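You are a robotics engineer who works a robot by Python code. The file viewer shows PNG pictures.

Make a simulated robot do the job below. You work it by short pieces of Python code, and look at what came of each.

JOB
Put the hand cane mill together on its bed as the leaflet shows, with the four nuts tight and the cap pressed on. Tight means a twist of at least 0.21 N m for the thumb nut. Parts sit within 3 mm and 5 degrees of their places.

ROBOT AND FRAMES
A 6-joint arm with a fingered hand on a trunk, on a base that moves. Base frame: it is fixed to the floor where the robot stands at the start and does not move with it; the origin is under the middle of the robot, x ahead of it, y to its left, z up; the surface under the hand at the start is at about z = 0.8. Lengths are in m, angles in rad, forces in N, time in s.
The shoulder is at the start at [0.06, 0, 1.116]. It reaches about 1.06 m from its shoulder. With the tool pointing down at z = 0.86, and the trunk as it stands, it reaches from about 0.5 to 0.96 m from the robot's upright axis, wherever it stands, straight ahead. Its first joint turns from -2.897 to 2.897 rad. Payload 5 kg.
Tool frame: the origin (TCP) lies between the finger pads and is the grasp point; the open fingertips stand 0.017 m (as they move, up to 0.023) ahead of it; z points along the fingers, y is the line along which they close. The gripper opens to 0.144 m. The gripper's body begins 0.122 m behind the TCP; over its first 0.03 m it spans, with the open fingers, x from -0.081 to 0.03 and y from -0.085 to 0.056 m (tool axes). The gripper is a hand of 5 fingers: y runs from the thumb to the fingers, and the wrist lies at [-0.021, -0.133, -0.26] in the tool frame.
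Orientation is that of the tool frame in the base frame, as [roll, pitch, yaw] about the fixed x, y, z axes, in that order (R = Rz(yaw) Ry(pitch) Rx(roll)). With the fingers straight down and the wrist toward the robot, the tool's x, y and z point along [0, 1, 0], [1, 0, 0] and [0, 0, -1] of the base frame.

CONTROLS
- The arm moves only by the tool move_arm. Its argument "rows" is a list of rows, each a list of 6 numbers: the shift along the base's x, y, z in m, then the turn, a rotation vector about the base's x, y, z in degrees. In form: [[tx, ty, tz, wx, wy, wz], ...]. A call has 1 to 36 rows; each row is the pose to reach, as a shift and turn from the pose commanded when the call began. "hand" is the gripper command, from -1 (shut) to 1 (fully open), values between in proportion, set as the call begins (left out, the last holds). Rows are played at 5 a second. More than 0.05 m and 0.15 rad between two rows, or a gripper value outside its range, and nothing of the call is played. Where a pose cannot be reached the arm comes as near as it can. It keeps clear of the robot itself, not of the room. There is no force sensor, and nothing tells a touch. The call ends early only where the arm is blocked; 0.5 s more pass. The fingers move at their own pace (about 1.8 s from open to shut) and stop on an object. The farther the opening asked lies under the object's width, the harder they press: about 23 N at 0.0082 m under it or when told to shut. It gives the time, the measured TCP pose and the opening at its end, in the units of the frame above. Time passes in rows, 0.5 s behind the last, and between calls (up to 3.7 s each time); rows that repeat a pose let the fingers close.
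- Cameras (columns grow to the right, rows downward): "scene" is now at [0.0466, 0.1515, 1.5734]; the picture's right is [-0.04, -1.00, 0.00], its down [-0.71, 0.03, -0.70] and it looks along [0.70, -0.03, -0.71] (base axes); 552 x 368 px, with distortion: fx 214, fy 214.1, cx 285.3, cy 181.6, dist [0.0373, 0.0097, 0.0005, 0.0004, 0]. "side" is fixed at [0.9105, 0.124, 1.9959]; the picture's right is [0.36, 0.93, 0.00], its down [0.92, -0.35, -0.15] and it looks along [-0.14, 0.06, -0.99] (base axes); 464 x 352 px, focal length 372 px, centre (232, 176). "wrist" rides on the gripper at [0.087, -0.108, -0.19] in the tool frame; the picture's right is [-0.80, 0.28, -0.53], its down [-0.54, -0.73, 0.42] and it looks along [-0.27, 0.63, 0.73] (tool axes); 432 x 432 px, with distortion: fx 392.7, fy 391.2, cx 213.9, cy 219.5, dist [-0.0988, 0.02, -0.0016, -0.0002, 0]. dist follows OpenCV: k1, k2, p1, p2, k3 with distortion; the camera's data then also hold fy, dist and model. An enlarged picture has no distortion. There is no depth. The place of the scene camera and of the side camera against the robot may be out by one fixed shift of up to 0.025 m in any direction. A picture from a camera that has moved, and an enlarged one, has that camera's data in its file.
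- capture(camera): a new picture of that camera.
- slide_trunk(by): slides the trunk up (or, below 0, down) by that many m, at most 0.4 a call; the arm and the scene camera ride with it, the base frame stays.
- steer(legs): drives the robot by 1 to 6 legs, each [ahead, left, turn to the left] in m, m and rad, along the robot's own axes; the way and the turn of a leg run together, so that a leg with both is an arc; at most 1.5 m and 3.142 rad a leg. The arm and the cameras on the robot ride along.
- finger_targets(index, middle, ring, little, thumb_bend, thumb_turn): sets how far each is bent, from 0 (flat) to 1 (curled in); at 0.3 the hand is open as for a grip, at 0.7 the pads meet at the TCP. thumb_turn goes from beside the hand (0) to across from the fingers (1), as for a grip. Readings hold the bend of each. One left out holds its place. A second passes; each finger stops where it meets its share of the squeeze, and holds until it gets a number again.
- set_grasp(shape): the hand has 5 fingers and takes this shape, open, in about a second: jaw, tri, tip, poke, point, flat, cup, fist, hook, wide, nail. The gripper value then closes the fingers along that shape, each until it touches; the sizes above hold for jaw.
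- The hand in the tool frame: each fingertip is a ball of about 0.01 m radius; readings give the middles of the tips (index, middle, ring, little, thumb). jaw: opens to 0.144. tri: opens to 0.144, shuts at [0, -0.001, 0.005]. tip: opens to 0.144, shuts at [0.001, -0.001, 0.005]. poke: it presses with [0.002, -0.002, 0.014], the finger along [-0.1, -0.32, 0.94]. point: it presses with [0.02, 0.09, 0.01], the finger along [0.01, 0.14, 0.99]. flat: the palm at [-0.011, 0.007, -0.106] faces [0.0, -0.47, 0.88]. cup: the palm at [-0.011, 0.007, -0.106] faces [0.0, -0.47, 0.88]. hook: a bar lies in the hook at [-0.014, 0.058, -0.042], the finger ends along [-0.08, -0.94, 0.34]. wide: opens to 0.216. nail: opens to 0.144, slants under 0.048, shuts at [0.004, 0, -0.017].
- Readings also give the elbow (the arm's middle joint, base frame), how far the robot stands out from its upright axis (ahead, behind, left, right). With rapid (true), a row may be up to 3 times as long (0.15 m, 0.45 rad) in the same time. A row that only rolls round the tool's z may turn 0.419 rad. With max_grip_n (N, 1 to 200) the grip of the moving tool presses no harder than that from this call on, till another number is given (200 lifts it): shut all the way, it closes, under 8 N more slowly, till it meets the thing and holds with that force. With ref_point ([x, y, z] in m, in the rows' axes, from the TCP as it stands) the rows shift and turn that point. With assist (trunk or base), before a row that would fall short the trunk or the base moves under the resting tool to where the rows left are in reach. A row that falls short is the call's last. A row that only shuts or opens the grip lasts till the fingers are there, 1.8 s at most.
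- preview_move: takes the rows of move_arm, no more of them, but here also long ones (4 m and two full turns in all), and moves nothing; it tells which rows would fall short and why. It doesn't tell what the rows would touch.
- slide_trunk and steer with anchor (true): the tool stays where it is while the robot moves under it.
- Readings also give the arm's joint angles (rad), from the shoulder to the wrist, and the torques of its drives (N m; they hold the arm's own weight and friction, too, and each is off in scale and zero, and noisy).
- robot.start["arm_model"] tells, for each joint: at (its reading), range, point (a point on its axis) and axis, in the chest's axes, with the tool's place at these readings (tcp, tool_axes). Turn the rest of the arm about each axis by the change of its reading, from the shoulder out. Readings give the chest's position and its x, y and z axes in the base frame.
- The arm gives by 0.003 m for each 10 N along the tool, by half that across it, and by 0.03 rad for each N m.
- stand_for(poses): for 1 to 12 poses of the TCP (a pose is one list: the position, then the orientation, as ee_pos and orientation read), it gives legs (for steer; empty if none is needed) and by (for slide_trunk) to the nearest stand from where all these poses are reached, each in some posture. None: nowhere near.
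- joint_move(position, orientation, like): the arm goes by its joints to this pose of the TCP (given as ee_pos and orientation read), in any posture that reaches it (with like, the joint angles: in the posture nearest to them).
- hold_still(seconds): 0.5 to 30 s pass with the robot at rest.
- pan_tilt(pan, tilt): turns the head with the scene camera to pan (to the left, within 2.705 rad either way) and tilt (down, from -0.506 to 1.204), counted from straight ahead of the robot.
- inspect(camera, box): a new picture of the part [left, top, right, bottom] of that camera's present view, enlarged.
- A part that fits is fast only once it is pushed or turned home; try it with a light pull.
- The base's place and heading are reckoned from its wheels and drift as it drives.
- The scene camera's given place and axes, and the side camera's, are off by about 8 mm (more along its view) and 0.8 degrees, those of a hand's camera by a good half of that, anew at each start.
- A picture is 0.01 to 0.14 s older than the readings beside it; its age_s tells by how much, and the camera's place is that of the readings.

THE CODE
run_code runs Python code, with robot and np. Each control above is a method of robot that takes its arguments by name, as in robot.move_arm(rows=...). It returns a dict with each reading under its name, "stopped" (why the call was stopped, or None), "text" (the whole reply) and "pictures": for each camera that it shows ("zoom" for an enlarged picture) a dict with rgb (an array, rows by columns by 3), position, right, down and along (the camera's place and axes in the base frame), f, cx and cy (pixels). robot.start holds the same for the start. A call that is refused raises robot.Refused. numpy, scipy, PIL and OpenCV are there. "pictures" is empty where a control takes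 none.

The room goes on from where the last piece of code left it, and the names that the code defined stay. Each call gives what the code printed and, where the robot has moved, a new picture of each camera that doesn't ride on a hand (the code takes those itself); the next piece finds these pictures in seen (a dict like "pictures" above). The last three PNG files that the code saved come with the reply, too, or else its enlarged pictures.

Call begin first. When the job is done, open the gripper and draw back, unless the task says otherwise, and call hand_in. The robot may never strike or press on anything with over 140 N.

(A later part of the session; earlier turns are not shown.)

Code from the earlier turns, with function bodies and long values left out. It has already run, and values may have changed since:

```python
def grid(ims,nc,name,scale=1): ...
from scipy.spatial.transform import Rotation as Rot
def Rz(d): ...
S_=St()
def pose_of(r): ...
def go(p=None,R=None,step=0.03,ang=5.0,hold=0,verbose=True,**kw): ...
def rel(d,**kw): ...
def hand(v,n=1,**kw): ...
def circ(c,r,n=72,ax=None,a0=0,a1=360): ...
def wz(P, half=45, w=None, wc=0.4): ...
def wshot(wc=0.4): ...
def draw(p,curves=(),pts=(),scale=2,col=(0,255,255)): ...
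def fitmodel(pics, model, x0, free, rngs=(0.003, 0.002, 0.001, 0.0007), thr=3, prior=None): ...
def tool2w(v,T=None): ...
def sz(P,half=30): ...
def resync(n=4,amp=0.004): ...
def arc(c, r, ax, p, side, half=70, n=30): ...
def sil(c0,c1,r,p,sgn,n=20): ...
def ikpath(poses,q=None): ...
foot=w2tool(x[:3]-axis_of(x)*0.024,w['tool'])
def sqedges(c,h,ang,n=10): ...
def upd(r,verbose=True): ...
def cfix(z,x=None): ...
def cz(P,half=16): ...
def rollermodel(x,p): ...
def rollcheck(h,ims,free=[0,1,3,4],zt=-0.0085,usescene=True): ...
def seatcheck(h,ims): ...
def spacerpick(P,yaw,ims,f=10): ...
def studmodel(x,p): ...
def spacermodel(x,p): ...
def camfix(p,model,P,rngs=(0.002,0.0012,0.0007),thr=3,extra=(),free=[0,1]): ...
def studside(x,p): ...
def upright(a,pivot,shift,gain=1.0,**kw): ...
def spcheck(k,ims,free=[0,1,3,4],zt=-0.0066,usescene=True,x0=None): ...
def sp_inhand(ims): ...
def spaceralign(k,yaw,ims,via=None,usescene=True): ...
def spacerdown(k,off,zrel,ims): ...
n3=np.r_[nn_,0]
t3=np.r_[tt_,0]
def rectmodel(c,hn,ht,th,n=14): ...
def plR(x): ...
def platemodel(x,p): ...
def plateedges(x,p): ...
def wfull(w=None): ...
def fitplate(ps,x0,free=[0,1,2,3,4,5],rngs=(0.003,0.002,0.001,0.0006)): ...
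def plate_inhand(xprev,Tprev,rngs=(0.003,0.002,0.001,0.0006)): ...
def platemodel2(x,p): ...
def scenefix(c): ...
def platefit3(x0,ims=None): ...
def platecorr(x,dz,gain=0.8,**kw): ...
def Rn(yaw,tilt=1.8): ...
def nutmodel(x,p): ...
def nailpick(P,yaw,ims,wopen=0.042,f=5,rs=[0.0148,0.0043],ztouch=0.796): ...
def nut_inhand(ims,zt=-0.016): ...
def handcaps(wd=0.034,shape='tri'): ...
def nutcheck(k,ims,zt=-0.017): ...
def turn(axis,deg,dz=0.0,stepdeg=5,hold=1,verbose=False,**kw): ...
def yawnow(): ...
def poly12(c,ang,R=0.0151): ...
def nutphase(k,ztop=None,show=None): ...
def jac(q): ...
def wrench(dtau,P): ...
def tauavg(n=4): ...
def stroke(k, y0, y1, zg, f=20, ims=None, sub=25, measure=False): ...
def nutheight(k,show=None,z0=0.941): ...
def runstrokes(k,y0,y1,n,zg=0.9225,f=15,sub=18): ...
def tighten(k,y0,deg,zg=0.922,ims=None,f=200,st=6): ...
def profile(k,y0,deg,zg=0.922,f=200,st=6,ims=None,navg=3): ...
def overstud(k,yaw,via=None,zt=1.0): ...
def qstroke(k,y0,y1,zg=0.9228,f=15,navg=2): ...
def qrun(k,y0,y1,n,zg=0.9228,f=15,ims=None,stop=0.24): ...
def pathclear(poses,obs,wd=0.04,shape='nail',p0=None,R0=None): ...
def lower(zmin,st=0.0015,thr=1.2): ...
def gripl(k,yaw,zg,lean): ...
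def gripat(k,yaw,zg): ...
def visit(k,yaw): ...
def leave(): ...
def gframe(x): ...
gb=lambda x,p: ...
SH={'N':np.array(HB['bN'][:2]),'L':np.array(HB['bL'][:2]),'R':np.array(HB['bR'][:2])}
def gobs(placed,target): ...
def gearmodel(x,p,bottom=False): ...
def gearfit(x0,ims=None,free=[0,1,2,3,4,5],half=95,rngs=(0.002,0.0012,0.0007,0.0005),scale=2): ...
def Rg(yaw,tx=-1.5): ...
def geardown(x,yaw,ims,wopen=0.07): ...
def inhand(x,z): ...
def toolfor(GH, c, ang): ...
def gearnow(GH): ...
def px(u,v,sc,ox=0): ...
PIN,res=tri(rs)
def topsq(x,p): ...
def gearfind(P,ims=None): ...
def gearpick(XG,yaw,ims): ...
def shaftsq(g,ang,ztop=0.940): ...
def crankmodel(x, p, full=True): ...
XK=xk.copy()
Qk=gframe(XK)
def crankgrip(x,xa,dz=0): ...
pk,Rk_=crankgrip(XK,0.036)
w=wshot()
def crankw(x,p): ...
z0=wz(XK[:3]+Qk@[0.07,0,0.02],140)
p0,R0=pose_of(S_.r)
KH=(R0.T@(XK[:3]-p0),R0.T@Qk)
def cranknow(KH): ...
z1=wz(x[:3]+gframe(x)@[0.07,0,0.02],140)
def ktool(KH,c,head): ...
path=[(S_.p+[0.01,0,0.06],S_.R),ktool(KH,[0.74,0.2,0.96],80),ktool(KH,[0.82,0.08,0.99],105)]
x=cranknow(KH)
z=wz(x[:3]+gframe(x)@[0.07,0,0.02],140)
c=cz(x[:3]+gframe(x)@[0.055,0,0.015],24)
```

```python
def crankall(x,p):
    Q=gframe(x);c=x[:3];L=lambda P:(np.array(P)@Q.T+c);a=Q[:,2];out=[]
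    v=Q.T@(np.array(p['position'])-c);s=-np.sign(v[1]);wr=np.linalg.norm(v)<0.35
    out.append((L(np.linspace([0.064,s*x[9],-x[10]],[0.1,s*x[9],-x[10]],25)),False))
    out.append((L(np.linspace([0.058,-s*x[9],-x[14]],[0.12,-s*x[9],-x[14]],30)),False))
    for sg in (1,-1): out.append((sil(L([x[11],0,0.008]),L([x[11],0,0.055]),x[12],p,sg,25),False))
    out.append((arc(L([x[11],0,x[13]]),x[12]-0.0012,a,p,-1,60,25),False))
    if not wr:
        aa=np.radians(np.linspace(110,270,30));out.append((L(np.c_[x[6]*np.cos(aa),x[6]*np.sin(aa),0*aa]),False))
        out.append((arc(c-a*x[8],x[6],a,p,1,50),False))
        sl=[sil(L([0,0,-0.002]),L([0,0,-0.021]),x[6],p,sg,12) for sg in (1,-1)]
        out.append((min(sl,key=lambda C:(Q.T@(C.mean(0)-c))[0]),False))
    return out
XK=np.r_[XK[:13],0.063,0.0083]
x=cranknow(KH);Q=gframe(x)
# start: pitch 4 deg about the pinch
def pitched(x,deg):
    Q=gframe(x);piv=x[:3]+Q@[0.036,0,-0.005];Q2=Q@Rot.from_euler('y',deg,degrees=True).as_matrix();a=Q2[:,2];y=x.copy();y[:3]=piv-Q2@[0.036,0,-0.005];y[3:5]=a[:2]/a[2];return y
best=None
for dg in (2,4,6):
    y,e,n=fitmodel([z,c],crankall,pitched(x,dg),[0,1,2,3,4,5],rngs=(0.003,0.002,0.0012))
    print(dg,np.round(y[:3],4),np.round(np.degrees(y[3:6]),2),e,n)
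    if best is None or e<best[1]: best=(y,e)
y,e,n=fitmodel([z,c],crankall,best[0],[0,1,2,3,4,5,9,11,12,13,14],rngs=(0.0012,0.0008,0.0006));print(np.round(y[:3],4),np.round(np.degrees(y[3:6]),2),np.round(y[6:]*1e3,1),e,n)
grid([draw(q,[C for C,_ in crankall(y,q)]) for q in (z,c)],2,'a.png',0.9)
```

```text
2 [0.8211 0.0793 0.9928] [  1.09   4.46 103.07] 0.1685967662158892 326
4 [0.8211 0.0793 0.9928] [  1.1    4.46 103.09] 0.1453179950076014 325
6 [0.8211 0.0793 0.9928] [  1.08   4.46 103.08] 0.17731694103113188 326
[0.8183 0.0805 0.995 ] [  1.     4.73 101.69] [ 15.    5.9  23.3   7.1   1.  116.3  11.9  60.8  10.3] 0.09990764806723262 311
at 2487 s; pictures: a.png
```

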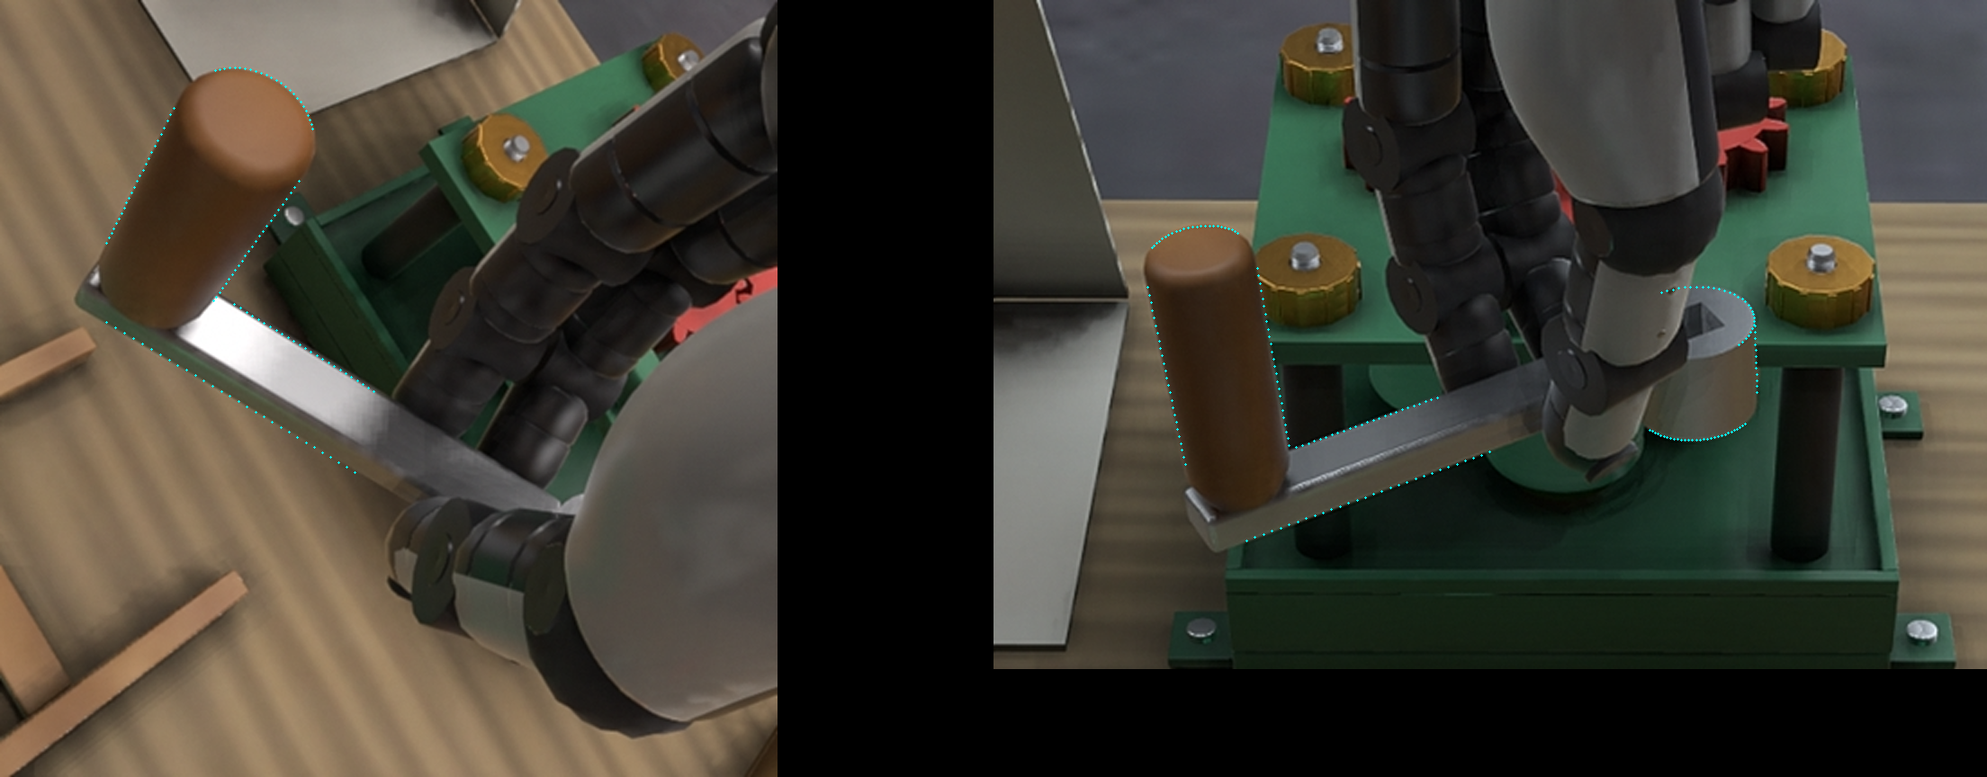

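```python
XK[9]=0.0076;XK[11]=0.1175;XK[12]=0.0118;XK[13]=0.063;XK[14]=0.0087
y=np.r_[best[0][:6],XK[6:]]
y,e,n=fitmodel([z,c],crankall,y,[0,1,2,3,4,5],rngs=(0.0012,0.0008,0.0006));print(np.round(y[:3],4),np.round(np.degrees(y[3:6]),2),e,n)
KH=inhand(y,z)
def kfit(KH,ims=None,scene=True,rngs=(0.003,0.002,0.0012,0.0008)):
    x=cranknow(KH);z=wz(x[:3]+gframe(x)@[0.07,0,0.02],140);P=[z]
    if scene: P.append(cz(x[:3]+gframe(x)@[0.055,0,0.015],22))
    y,e,n=fitmodel(P,crankall,x,[0,1,2,3,4,5],rngs=rngs,prior=None if scene else (lambda xx:(gframe(xx)@[0.036,0,-0.005]+xx[:3]-gframe(x)@[0.036,0,-0.005]-x[:3])*1e3*3))
    K=inhand(y,z)
    print('crank',np.round(y[:3],4),np.round(np.degrees(y[3:6]),2),'res %.3f'%e,n,'hub in tool',np.round(K[0]*1e3,1),'axis in tool',np.round(np.degrees(K[1][:2,2]),2))
    if ims is not None: ims+=[draw(q,[C for C,_ in crankall(y,q)]) for q in P]
    return y,K
hand(-1,n=1,max_grip_n=200,verbose=False);y,KH=kfit(KH);print(S_.r['time'],S_.r['fingertips'])
upd(robot.hold_still(seconds=3),False);ims=[];y,KH=kfit(KH,ims);print(S_.r['time']);grid(ims,2,'a.png',0.9)
```

```text
[0.8205 0.0796 0.9932] [  0.36   4.52 102.61] 0.07027820399763886 261
crank [0.8205 0.0797 0.9933] [  0.4    4.58 102.66] res 0.079 288 hub in tool [-35.6  -3.6  -2.9] axis in tool [4.18 1.47]
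2486.8 [[0.0114, 0.0143, 0.0051], [-0.0122, 0.0116, 0.0049], [-0.0359, -0.0061, -0.0926], [-0.0526, -0.0076, -0.1002], [0.0004, -0.0182, 0.004]]
crank [0.8206 0.0795 0.9936] [  0.42   4.99 102.53] res 0.085 295 hub in tool [-35.9  -3.6  -3.2] axis in tool [4.57 1.58]
2489.8
at 2490 s; pictures: scene, side, a.png
```

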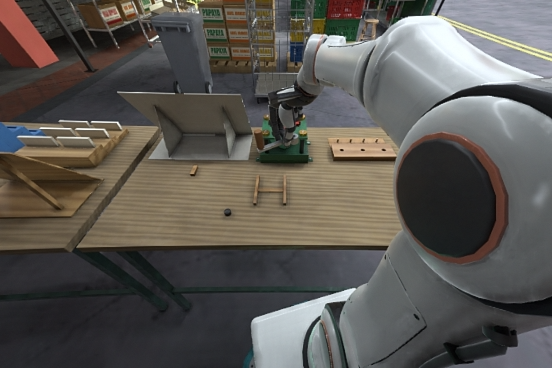

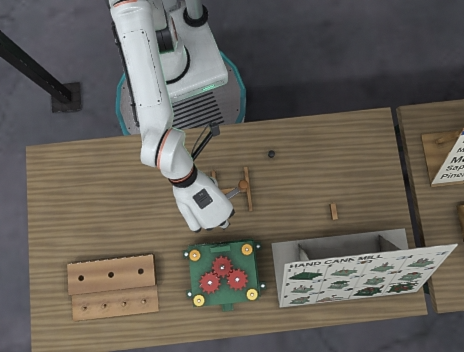

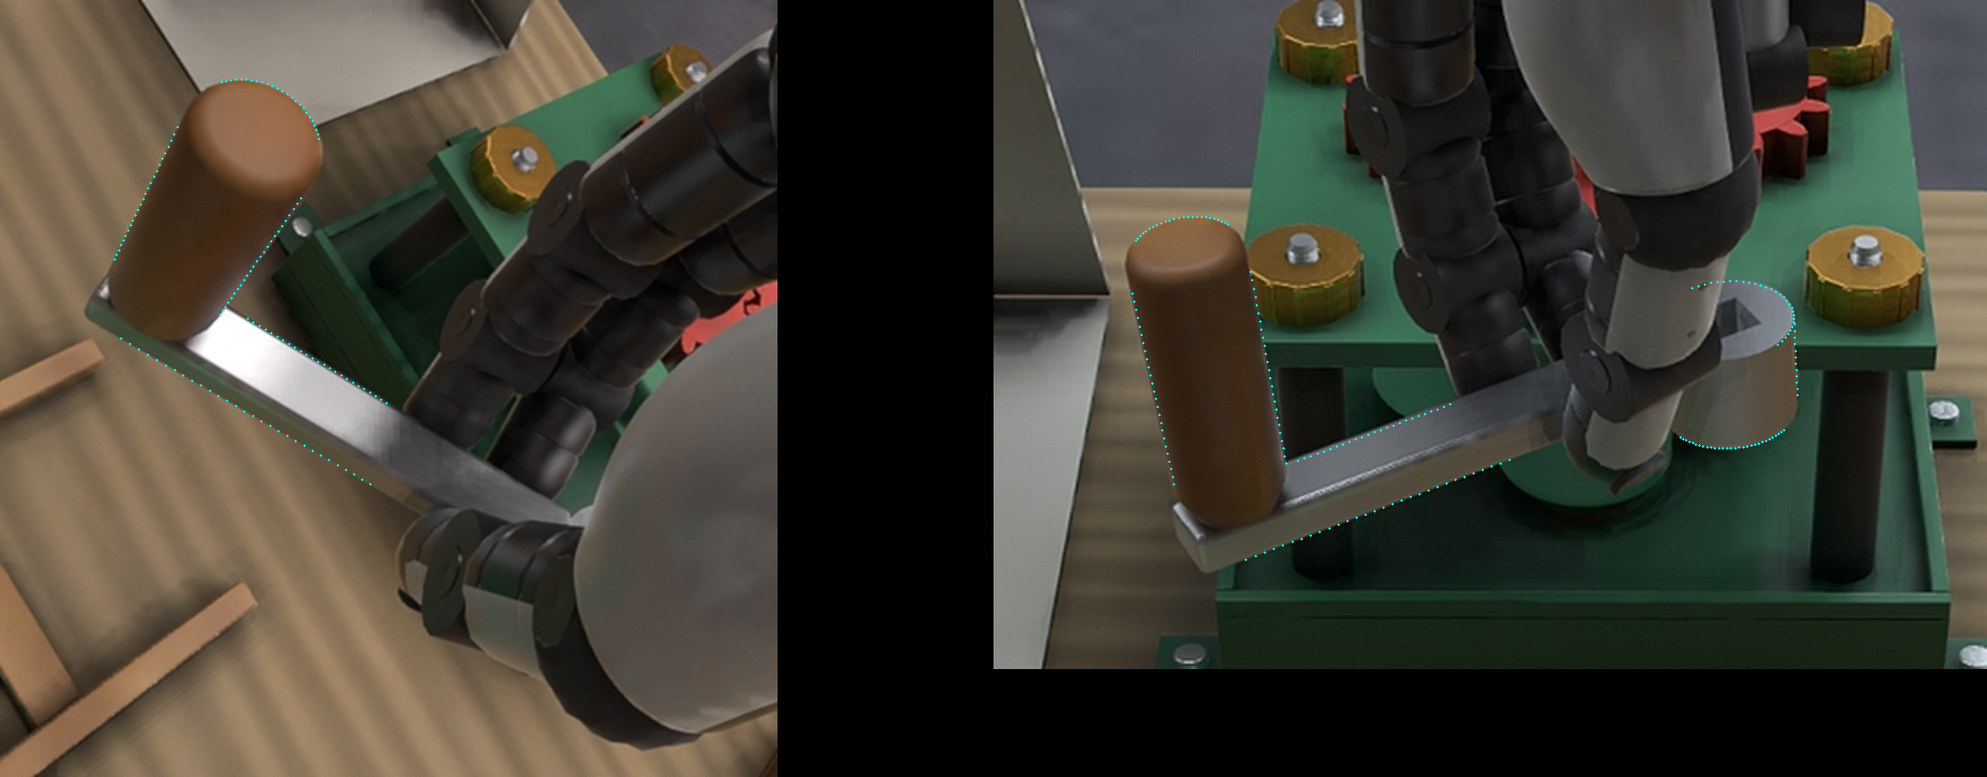

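```python
SH['N']=np.array([0.9743,0.0707])
path=[ktool(KH,[0.90,0.07,1.02],80),ktool(KH,np.r_[SH['N'],1.015],75),ktool(KH,np.r_[SH['N'],1.003],75),ktool(KH,np.r_[SH['N'],0.963],75)]
pathclear(path,gobs('NLR','N'),0.025,'tri')
go(*path[0],step=0.02,ang=4,verbose=False);go(*path[1],step=0.015,verbose=False);go(*path[2],step=0.005,hold=1)
ims=[];y,K1=kfit(KH,ims,scene=False);c=cz(np.r_[SH['N']+t3[:2]*0.03,0.985],20)
ims.append(draw(c,[C for C,_ in crankmodel(y,c)]+[circ(PIN,0.003,12)]));grid(ims,2,'a.png',0.9)
```

```text
[0.908 0.105 1.02 ] clear 42.0 mm pin [-0.013  0.041 -0.004]
[0.986 0.105 1.015] clear 27.4 mm pin [-0.012  0.022  0.005]
[0.986 0.105 1.003] clear 27.1 mm pin [-0.012  0.022  0.005]
[0.986 0.105 0.963] clear 5.9 mm gL [-0.012  0.022  0.005]
t=2494.9 pos [0.9855 0.1041 1.0031] err mm [-0.2 -0.9  0.4] deg [-0.18  0.17  0.08] w 0.0104 stop None
crank [0.972  0.0711 1.0049] [ 0.27  2.4  73.3 ] res 0.102 120 hub in tool [-35.7  -6.   -4.7] axis in tool [6.76 1.29]
at 2495 s; pictures: scene, side, a.png
```

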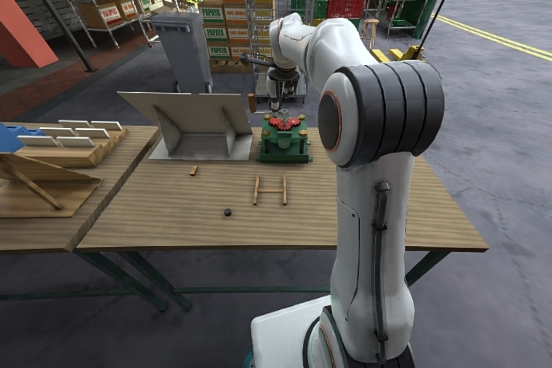

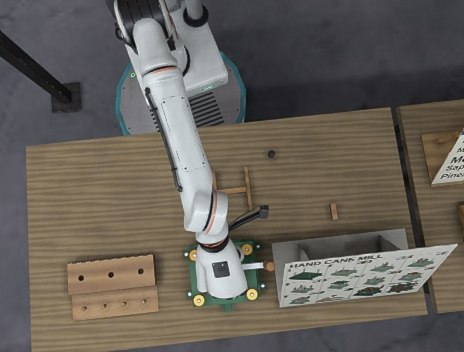

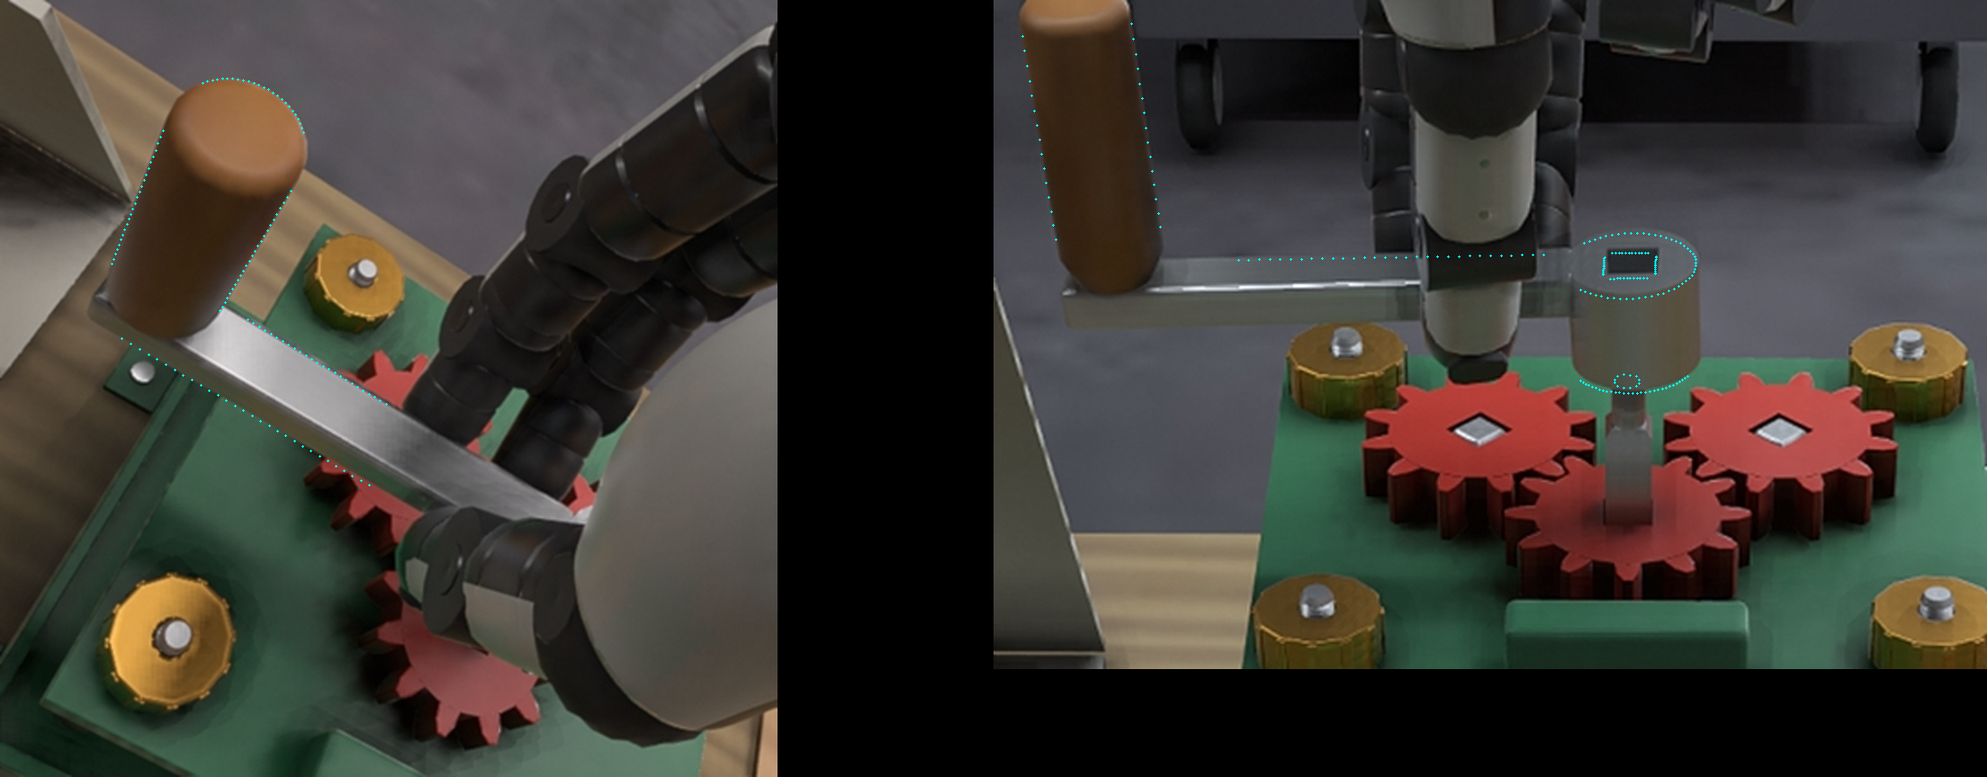

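```python
def crank3(x,p):
    Q=gframe(x);c=x[:3];L=lambda P:(np.array(P)@Q.T+c);a=Q[:,2];out=[]
    v=Q.T@(np.array(p['position'])-c);D=np.linalg.norm(v)
    if v[2]>0.85:   # side camera
        for s in (1,-1): out.append((L(np.linspace([0.08,s*x[9],-0.002],[0.1,s*x[9],-0.002],12)),False))
        out.append((arc(L([x[11],0,x[13]-0.002]),x[12]-0.0003,a,p,-1,85,30),False));return out
    out=crankall(x,p)
    if D<0.35: del out[1]
    else:
        for C,_ in sqedges([0,0,0],x[7],0,10): out.append((L(C),False))
    return out
def kfit3(KH,ims=None,rngs=(0.002,0.0012,0.0008,0.0006)):
    x=cranknow(KH);z=wz(x[:3]+gframe(x)@[0.07,0,0.02],140);P=[z,cz(x[:3]+gframe(x)@[0.055,0,0.015],22),sz(x[:3]+gframe(x)@[0.09,0,0.02],16)]
    y,e,n=fitmodel(P,crank3,x,[0,1,2,3,4,5],rngs=rngs)
    K=inhand(y,z);foot=y[:3]-gframe(y)[:,2]*y[8]
    print('crank',np.round(y[:3],4),np.round(np.degrees(y[3:6]),2),'res %.3f'%e,n,'foot-N',np.round((foot[:2]-SH['N'])*1e3,1),round(foot[2],4),'hub in tool',np.round(K[0]*1e3,1),'axis in tool',np.round(np.degrees(K[1][:2,2]),2))
    if ims is not None: ims+=[draw(q,[C for C,_ in crank3(y,q)],scale=1) for q in P]
    return y,K
ims=[];y,K2=kfit3(K1,ims);grid(ims,3,'a.png',1.2)
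```

```text
crank [0.9716 0.0706 1.0062] [ 0.88  2.96 73.3 ] res 0.126 296 foot-N [-3.  -1.3] 0.9829 hub in tool [-36.2  -6.2  -6.1] axis in tool [7.43 1.75]
at 2495 s; pictures: a.png
```

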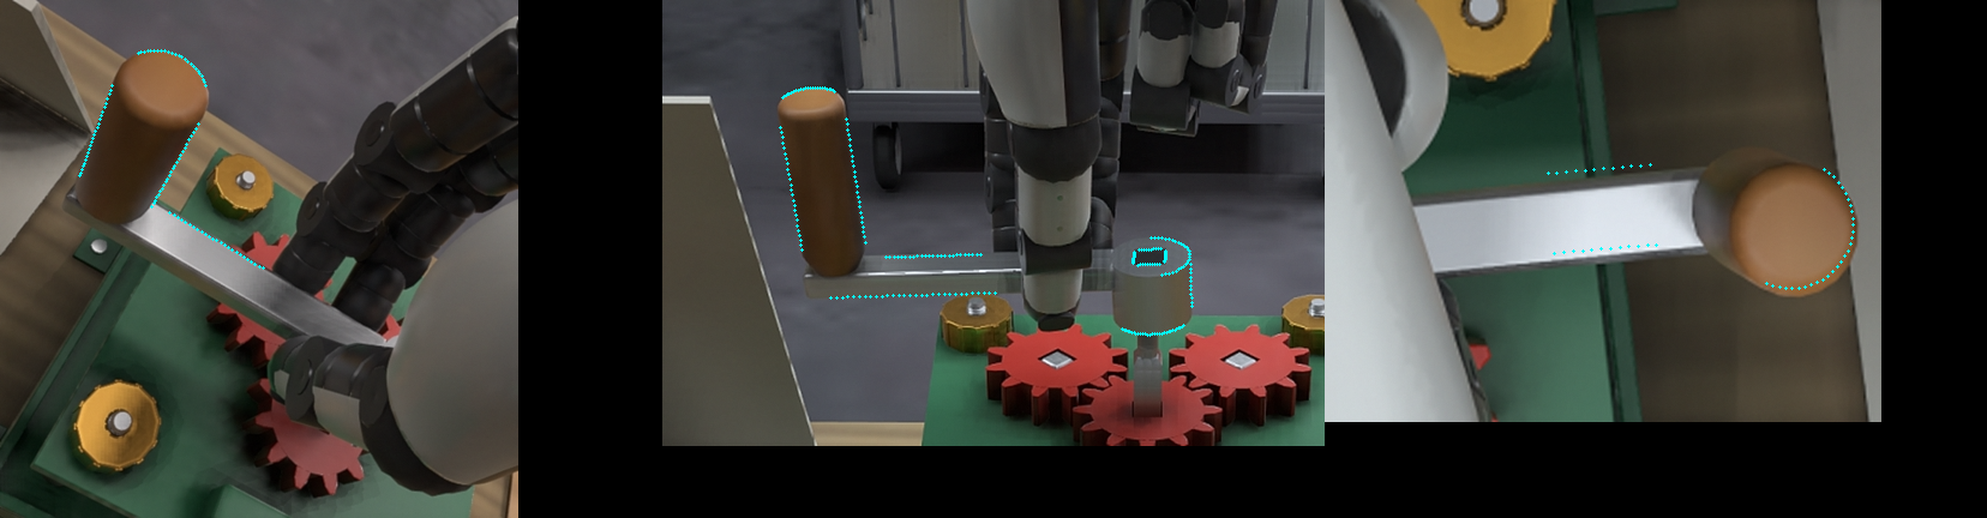

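```python
def ktool2(KH,c,head,pitch=0):
    R=Rz(head)@Rot.from_euler('y',pitch,degrees=True).as_matrix()@KH[1].T;return np.array(c)-R@KH[0],R
tgt=SH['N']-n3[:2]*0.0005
go(*ktool2(K2,np.r_[tgt,1.0015],75,-0.6),step=0.004,ang=2,hold=1)
ims=[];y,K3=kfit3(K2,ims);grid(ims,3,'a.png',1.2)
foot=y[:3]-gframe(y)[:,2]*y[8]
if np.linalg.norm(foot[:2]-tgt)<0.0016:
    t0=np.array(S_.r['joint torques'])
    go(*ktool2(K3,np.r_[tgt,0.992],75,-0.5),step=0.003,ang=2,hold=1);print(np.round(np.array(S_.r['joint torques'])-t0,1))
    ims=[];y,K3=kfit3(K3,ims);grid(ims,3,'b.png',1.2)
```

```text
t=2495.7 pos [0.9874 0.1052 1.0027] err mm [ 0.4 -0.4  2. ] deg [-0.04  0.24 -0.15] w 0.0103 stop None
Traceback (most recent call last):
  File "code170", line 5, in <module>
    ims=[];y,K3=kfit3(K2,ims);grid(ims,3,'a.png',1.2)
                ~~~~~^^^^^^^^
  File "code169", line 14, in kfit3
    y,e,n=fitmodel(P,crank3,x,[0,1,2,3,4,5],rngs=rngs)
          ~~~~~~~~^^^^^^^^^^^^^^^^^^^^^^^^^^^^^^^^^^^^
  File "code13", line 78, in fitmodel
    s=least_squares(f,x[free],loss='cauchy',f_scale=rg*1e3/5,x_scale=1e-3);x[free]=s.x
  File "code13", line 75, in f
    res.append((((proj(p,cache[id(p)][j][0])-U)*N).sum(1)*mpp*1e3)[ok])
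                  ~~~~~~~~~~~~~~~~~~~~~~~~~~^~
ValueError: operands could not be broadcast together with shapes (30,2) (25,2)
at 2496 s; pictures: scene, side, 3687_zoom.png, 3689_zoom.png, 3690_zoom.png
```

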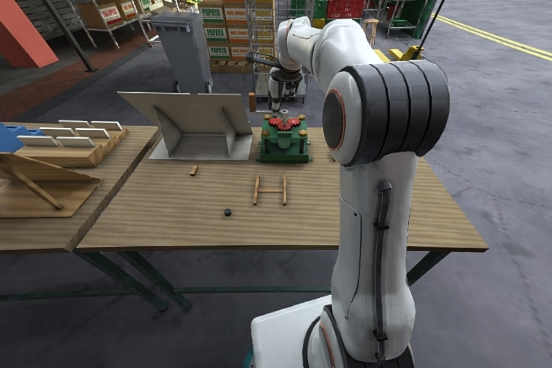

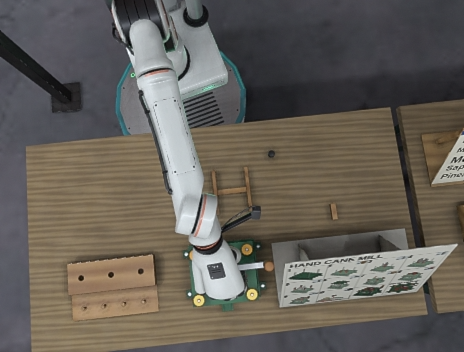

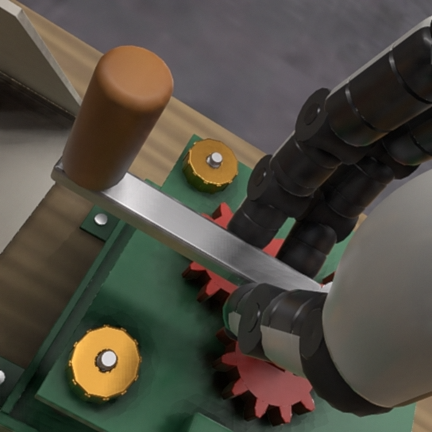

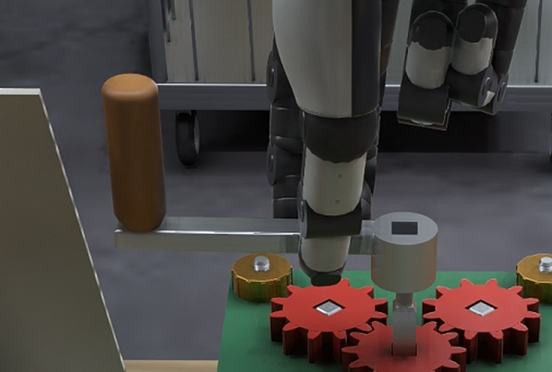

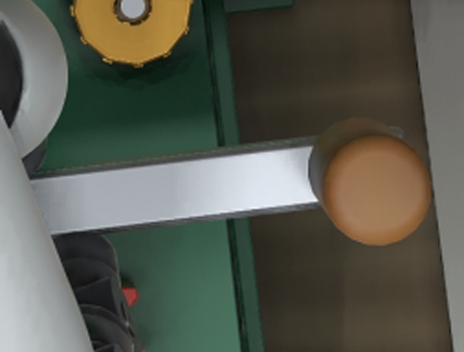

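```python
def crank3(x,p):
    Q=gframe(x);c=x[:3];L=lambda P:(np.array(P)@Q.T+c);a=Q[:,2];out=[];kind=p['kind']
    if kind=='side':
        for s in (1,-1): out.append((L(np.linspace([0.075,s*x[9],-0.002],[0.1,s*x[9],-0.002],16)),False))
        out.append((arc(L([x[11],0,x[13]-0.002]),x[12]-0.0003,a,p,-1,85,30),False));return out
    s=-1
    out.append((L(np.linspace([0.064,s*x[9],-x[10]],[0.1,s*x[9],-x[10]],25)),False))
    for sg in (1,-1): out.append((sil(L([x[11],0,0.008]),L([x[11],0,0.055]),x[12],p,sg,25),False))
    out.append((arc(L([x[11],0,x[13]]),x[12]-0.0012,a,p,-1,60,25),False))
    if kind=='scene':
        out.append((L(np.linspace([0.058,-s*x[9],-x[14]],[0.12,-s*x[9],-x[14]],30)),False))
        aa=np.radians(np.linspace(60,300,40));out.append((L(np.c_[x[6]*np.cos(aa),x[6]*np.sin(aa),0*aa]),False))
        out.append((arc(c-a*x[8],x[6],a,p,1,50),False))
        for sg in (1,-1): out.append((sil(L([0,0,-0.011]),L([0,0,-0.021]),x[6],p,sg,10),False))
    return out
def kfit3(KH,ims=None,rngs=(0.002,0.0012,0.0008,0.0006)):
    x=cranknow(KH);z=wz(x[:3]+gframe(x)@[0.07,0,0.02],140);P=[z,cz(x[:3]+gframe(x)@[0.055,0,0.015],22),sz(x[:3]+gframe(x)@[0.09,0,0.02],16)]
    for q,kd in zip(P,('wrist','scene','side')): q['kind']=kd
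    y,e,n=fitmodel(P,crank3,x,[0,1,2,3,4,5],rngs=rngs,prior=lambda xx:np.r_[(xx[:3]-x[:3])*100,(xx[3:6]-x[3:6])*5])
    K=inhand(y,z);foot=y[:3]-gframe(y)[:,2]*y[8]
    print('crank',np.round(y[:3],4),np.round(np.degrees(y[3:6]),2),'res %.3f'%e,n,'foot-N',np.round((foot[:2]-SH['N'])*1e3,1),round(foot[2],4),'hub in tool',np.round(K[0]*1e3,1),'axis in tool',np.round(np.degrees(K[1][:2,2]),2))
    if ims is not None: ims+=[draw(q,[C for C,_ in crank3(y,q)],scale=1) for q in P]
    return y,K
ims=[];y,K3=kfit3(K2,ims);grid(ims,3,'a.png',1.2)
```

```text
crank [0.9756 0.0704 1.0011] [ 0.33 -0.84 75.15] res 0.098 251 foot-N [1.1 0.1] 0.9777 hub in tool [-36.1  -4.8  -4.6] axis in tool [7.14 2.12]
at 2496 s; pictures: a.png
```

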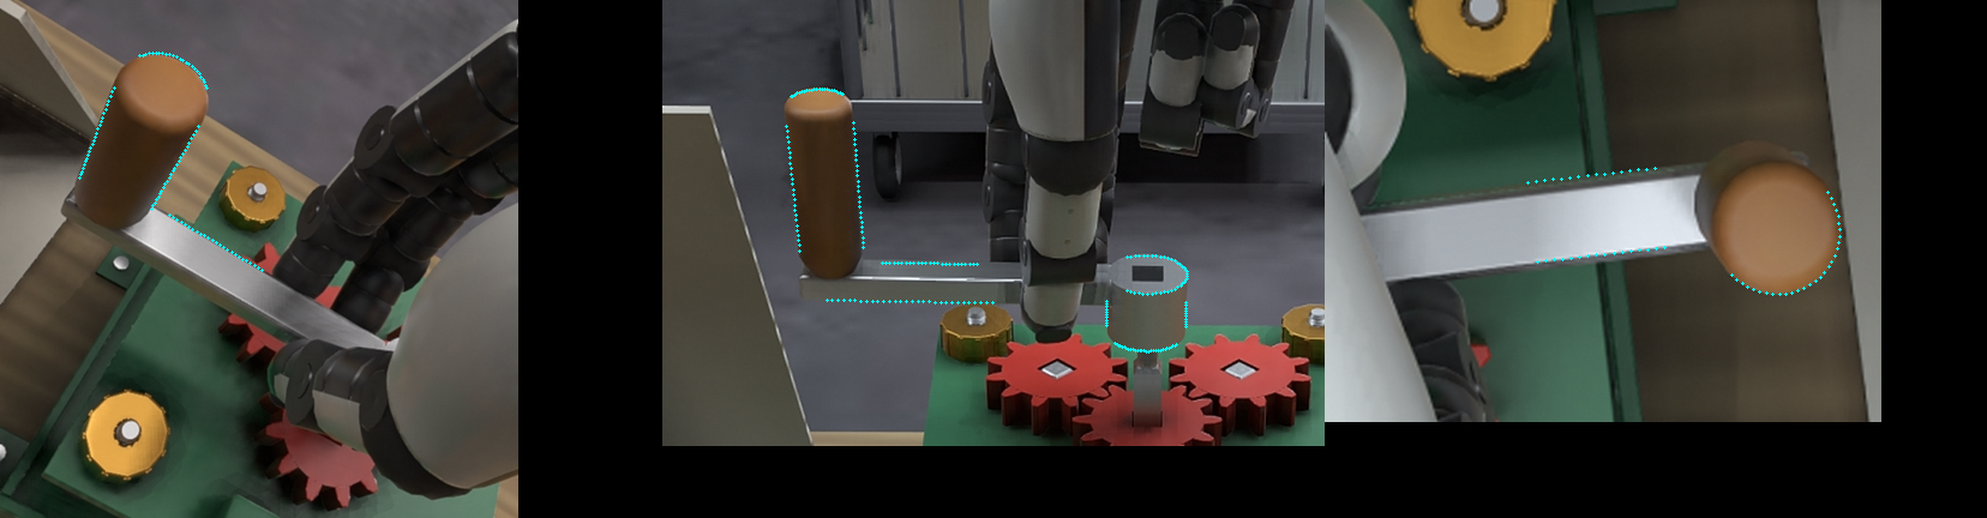

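```python
t0=np.array(S_.r['joint torques'])
rel(-n3*0.0005+[0,0,-0.0125],step=0.003,hold=1);print(np.round(np.array(S_.r['joint torques'])-t0,1))
y,K3=kfit3(K3)
lower(S_.p[2]-0.0262,0.0026,1.3)
ims=[];y,K4=kfit3(K3,ims);ims.append(cz(np.r_[SH['N'],0.96],9));grid(ims,2,'a.png',1.5)
```

```text
t=2497.2 pos [0.9872 0.1046 0.989 ] err mm [ 0.7 -1.2  0.8] deg [-0.1   0.25 -0.44] w 0.0103 stop None
[ 0.5 -0.2 -0.1 -0.5  0.   0.1 -0. ]
crank [0.9756 0.0704 0.9879] [ 0.6  -0.32 75.25] res 0.138 281 foot-N [ 1.  -0.2] 0.9646 hub in tool [-35.9  -4.3  -4.6] axis in tool [7.7  2.27]
[(0.9856, 0.9859, 1.3, 0.2), (0.983, 0.9835, 0.6, 0.7), (0.9804, 0.9812, -0.1, 0.7), (0.9778, 0.9785, 0.4, 0.7), (0.9752, 0.9773, 3.2, 2.5)]
crank [0.9743 0.0714 0.9781] [ 0.02  0.32 75.05] res 0.186 72 foot-N [-0.   0.6] 0.9548 hub in tool [-35.6  -6.2  -7. ] axis in tool [8.37 1.6 ]
at 2501 s; pictures: scene, side, a.png
```

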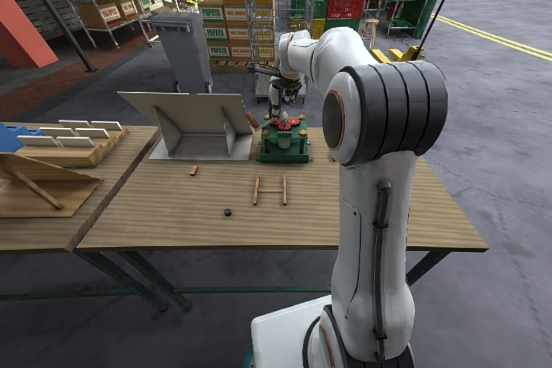

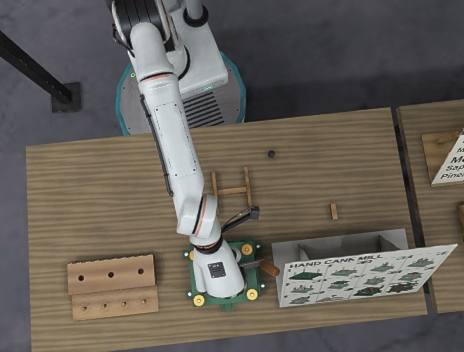

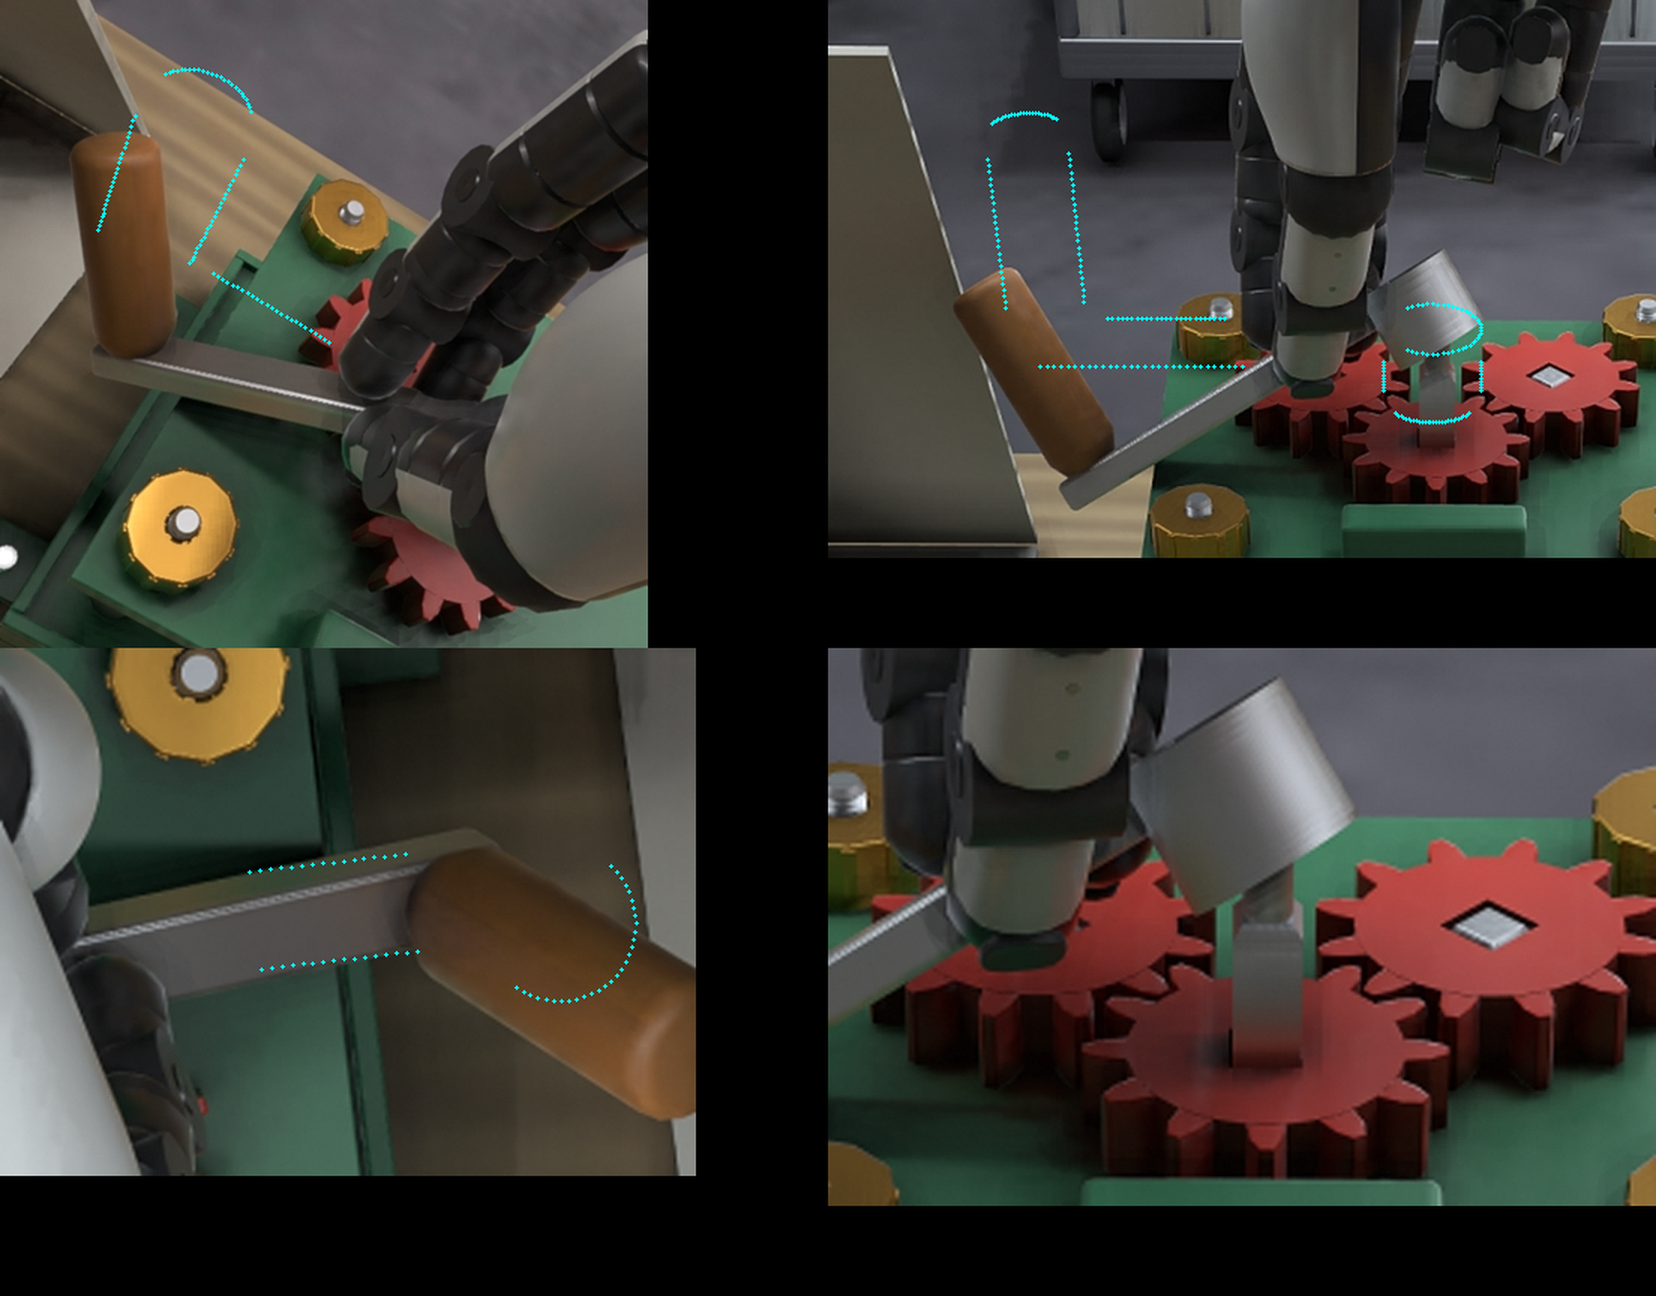

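```python
print(S_.r['fingertips'],S_.r['width'],S_.r['ee_pos'],S_.p)
w=wshot();z=wz(np.r_[SH['N']+t3[:2]*0.09,0.97],150,w);c=cz(np.r_[SH['N']+t3[:2]*0.07,0.97],22);s_=sz(np.r_[SH['N']+t3[:2]*0.11,0.96],24)
for q,kd in zip((z,c,s_),('wrist','scene','side')): q['kind']=kd
def withgrid(q,sc=2):
    im=draw(q,scale=sc)
    return im
grid([draw(z),draw(c)],2,'a.png',1-0.1);grid([draw(s_),draw(wz(tool2w([0,0,0.005]),60,w))],2,'b.png',1)
```

```text
[[0.011, 0.0085, 0.0043], [-0.0126, 0.012, 0.0049], [-0.0359, -0.0061, -0.0926], [-0.0526, -0.0076, -0.1002], [0.0011, -0.0117, 0.0031]] 0.0057 [0.9871, 0.1059, 0.9773] [0.9865 0.1058 0.9752]
at 2501 s; pictures: a.png, b.png
```

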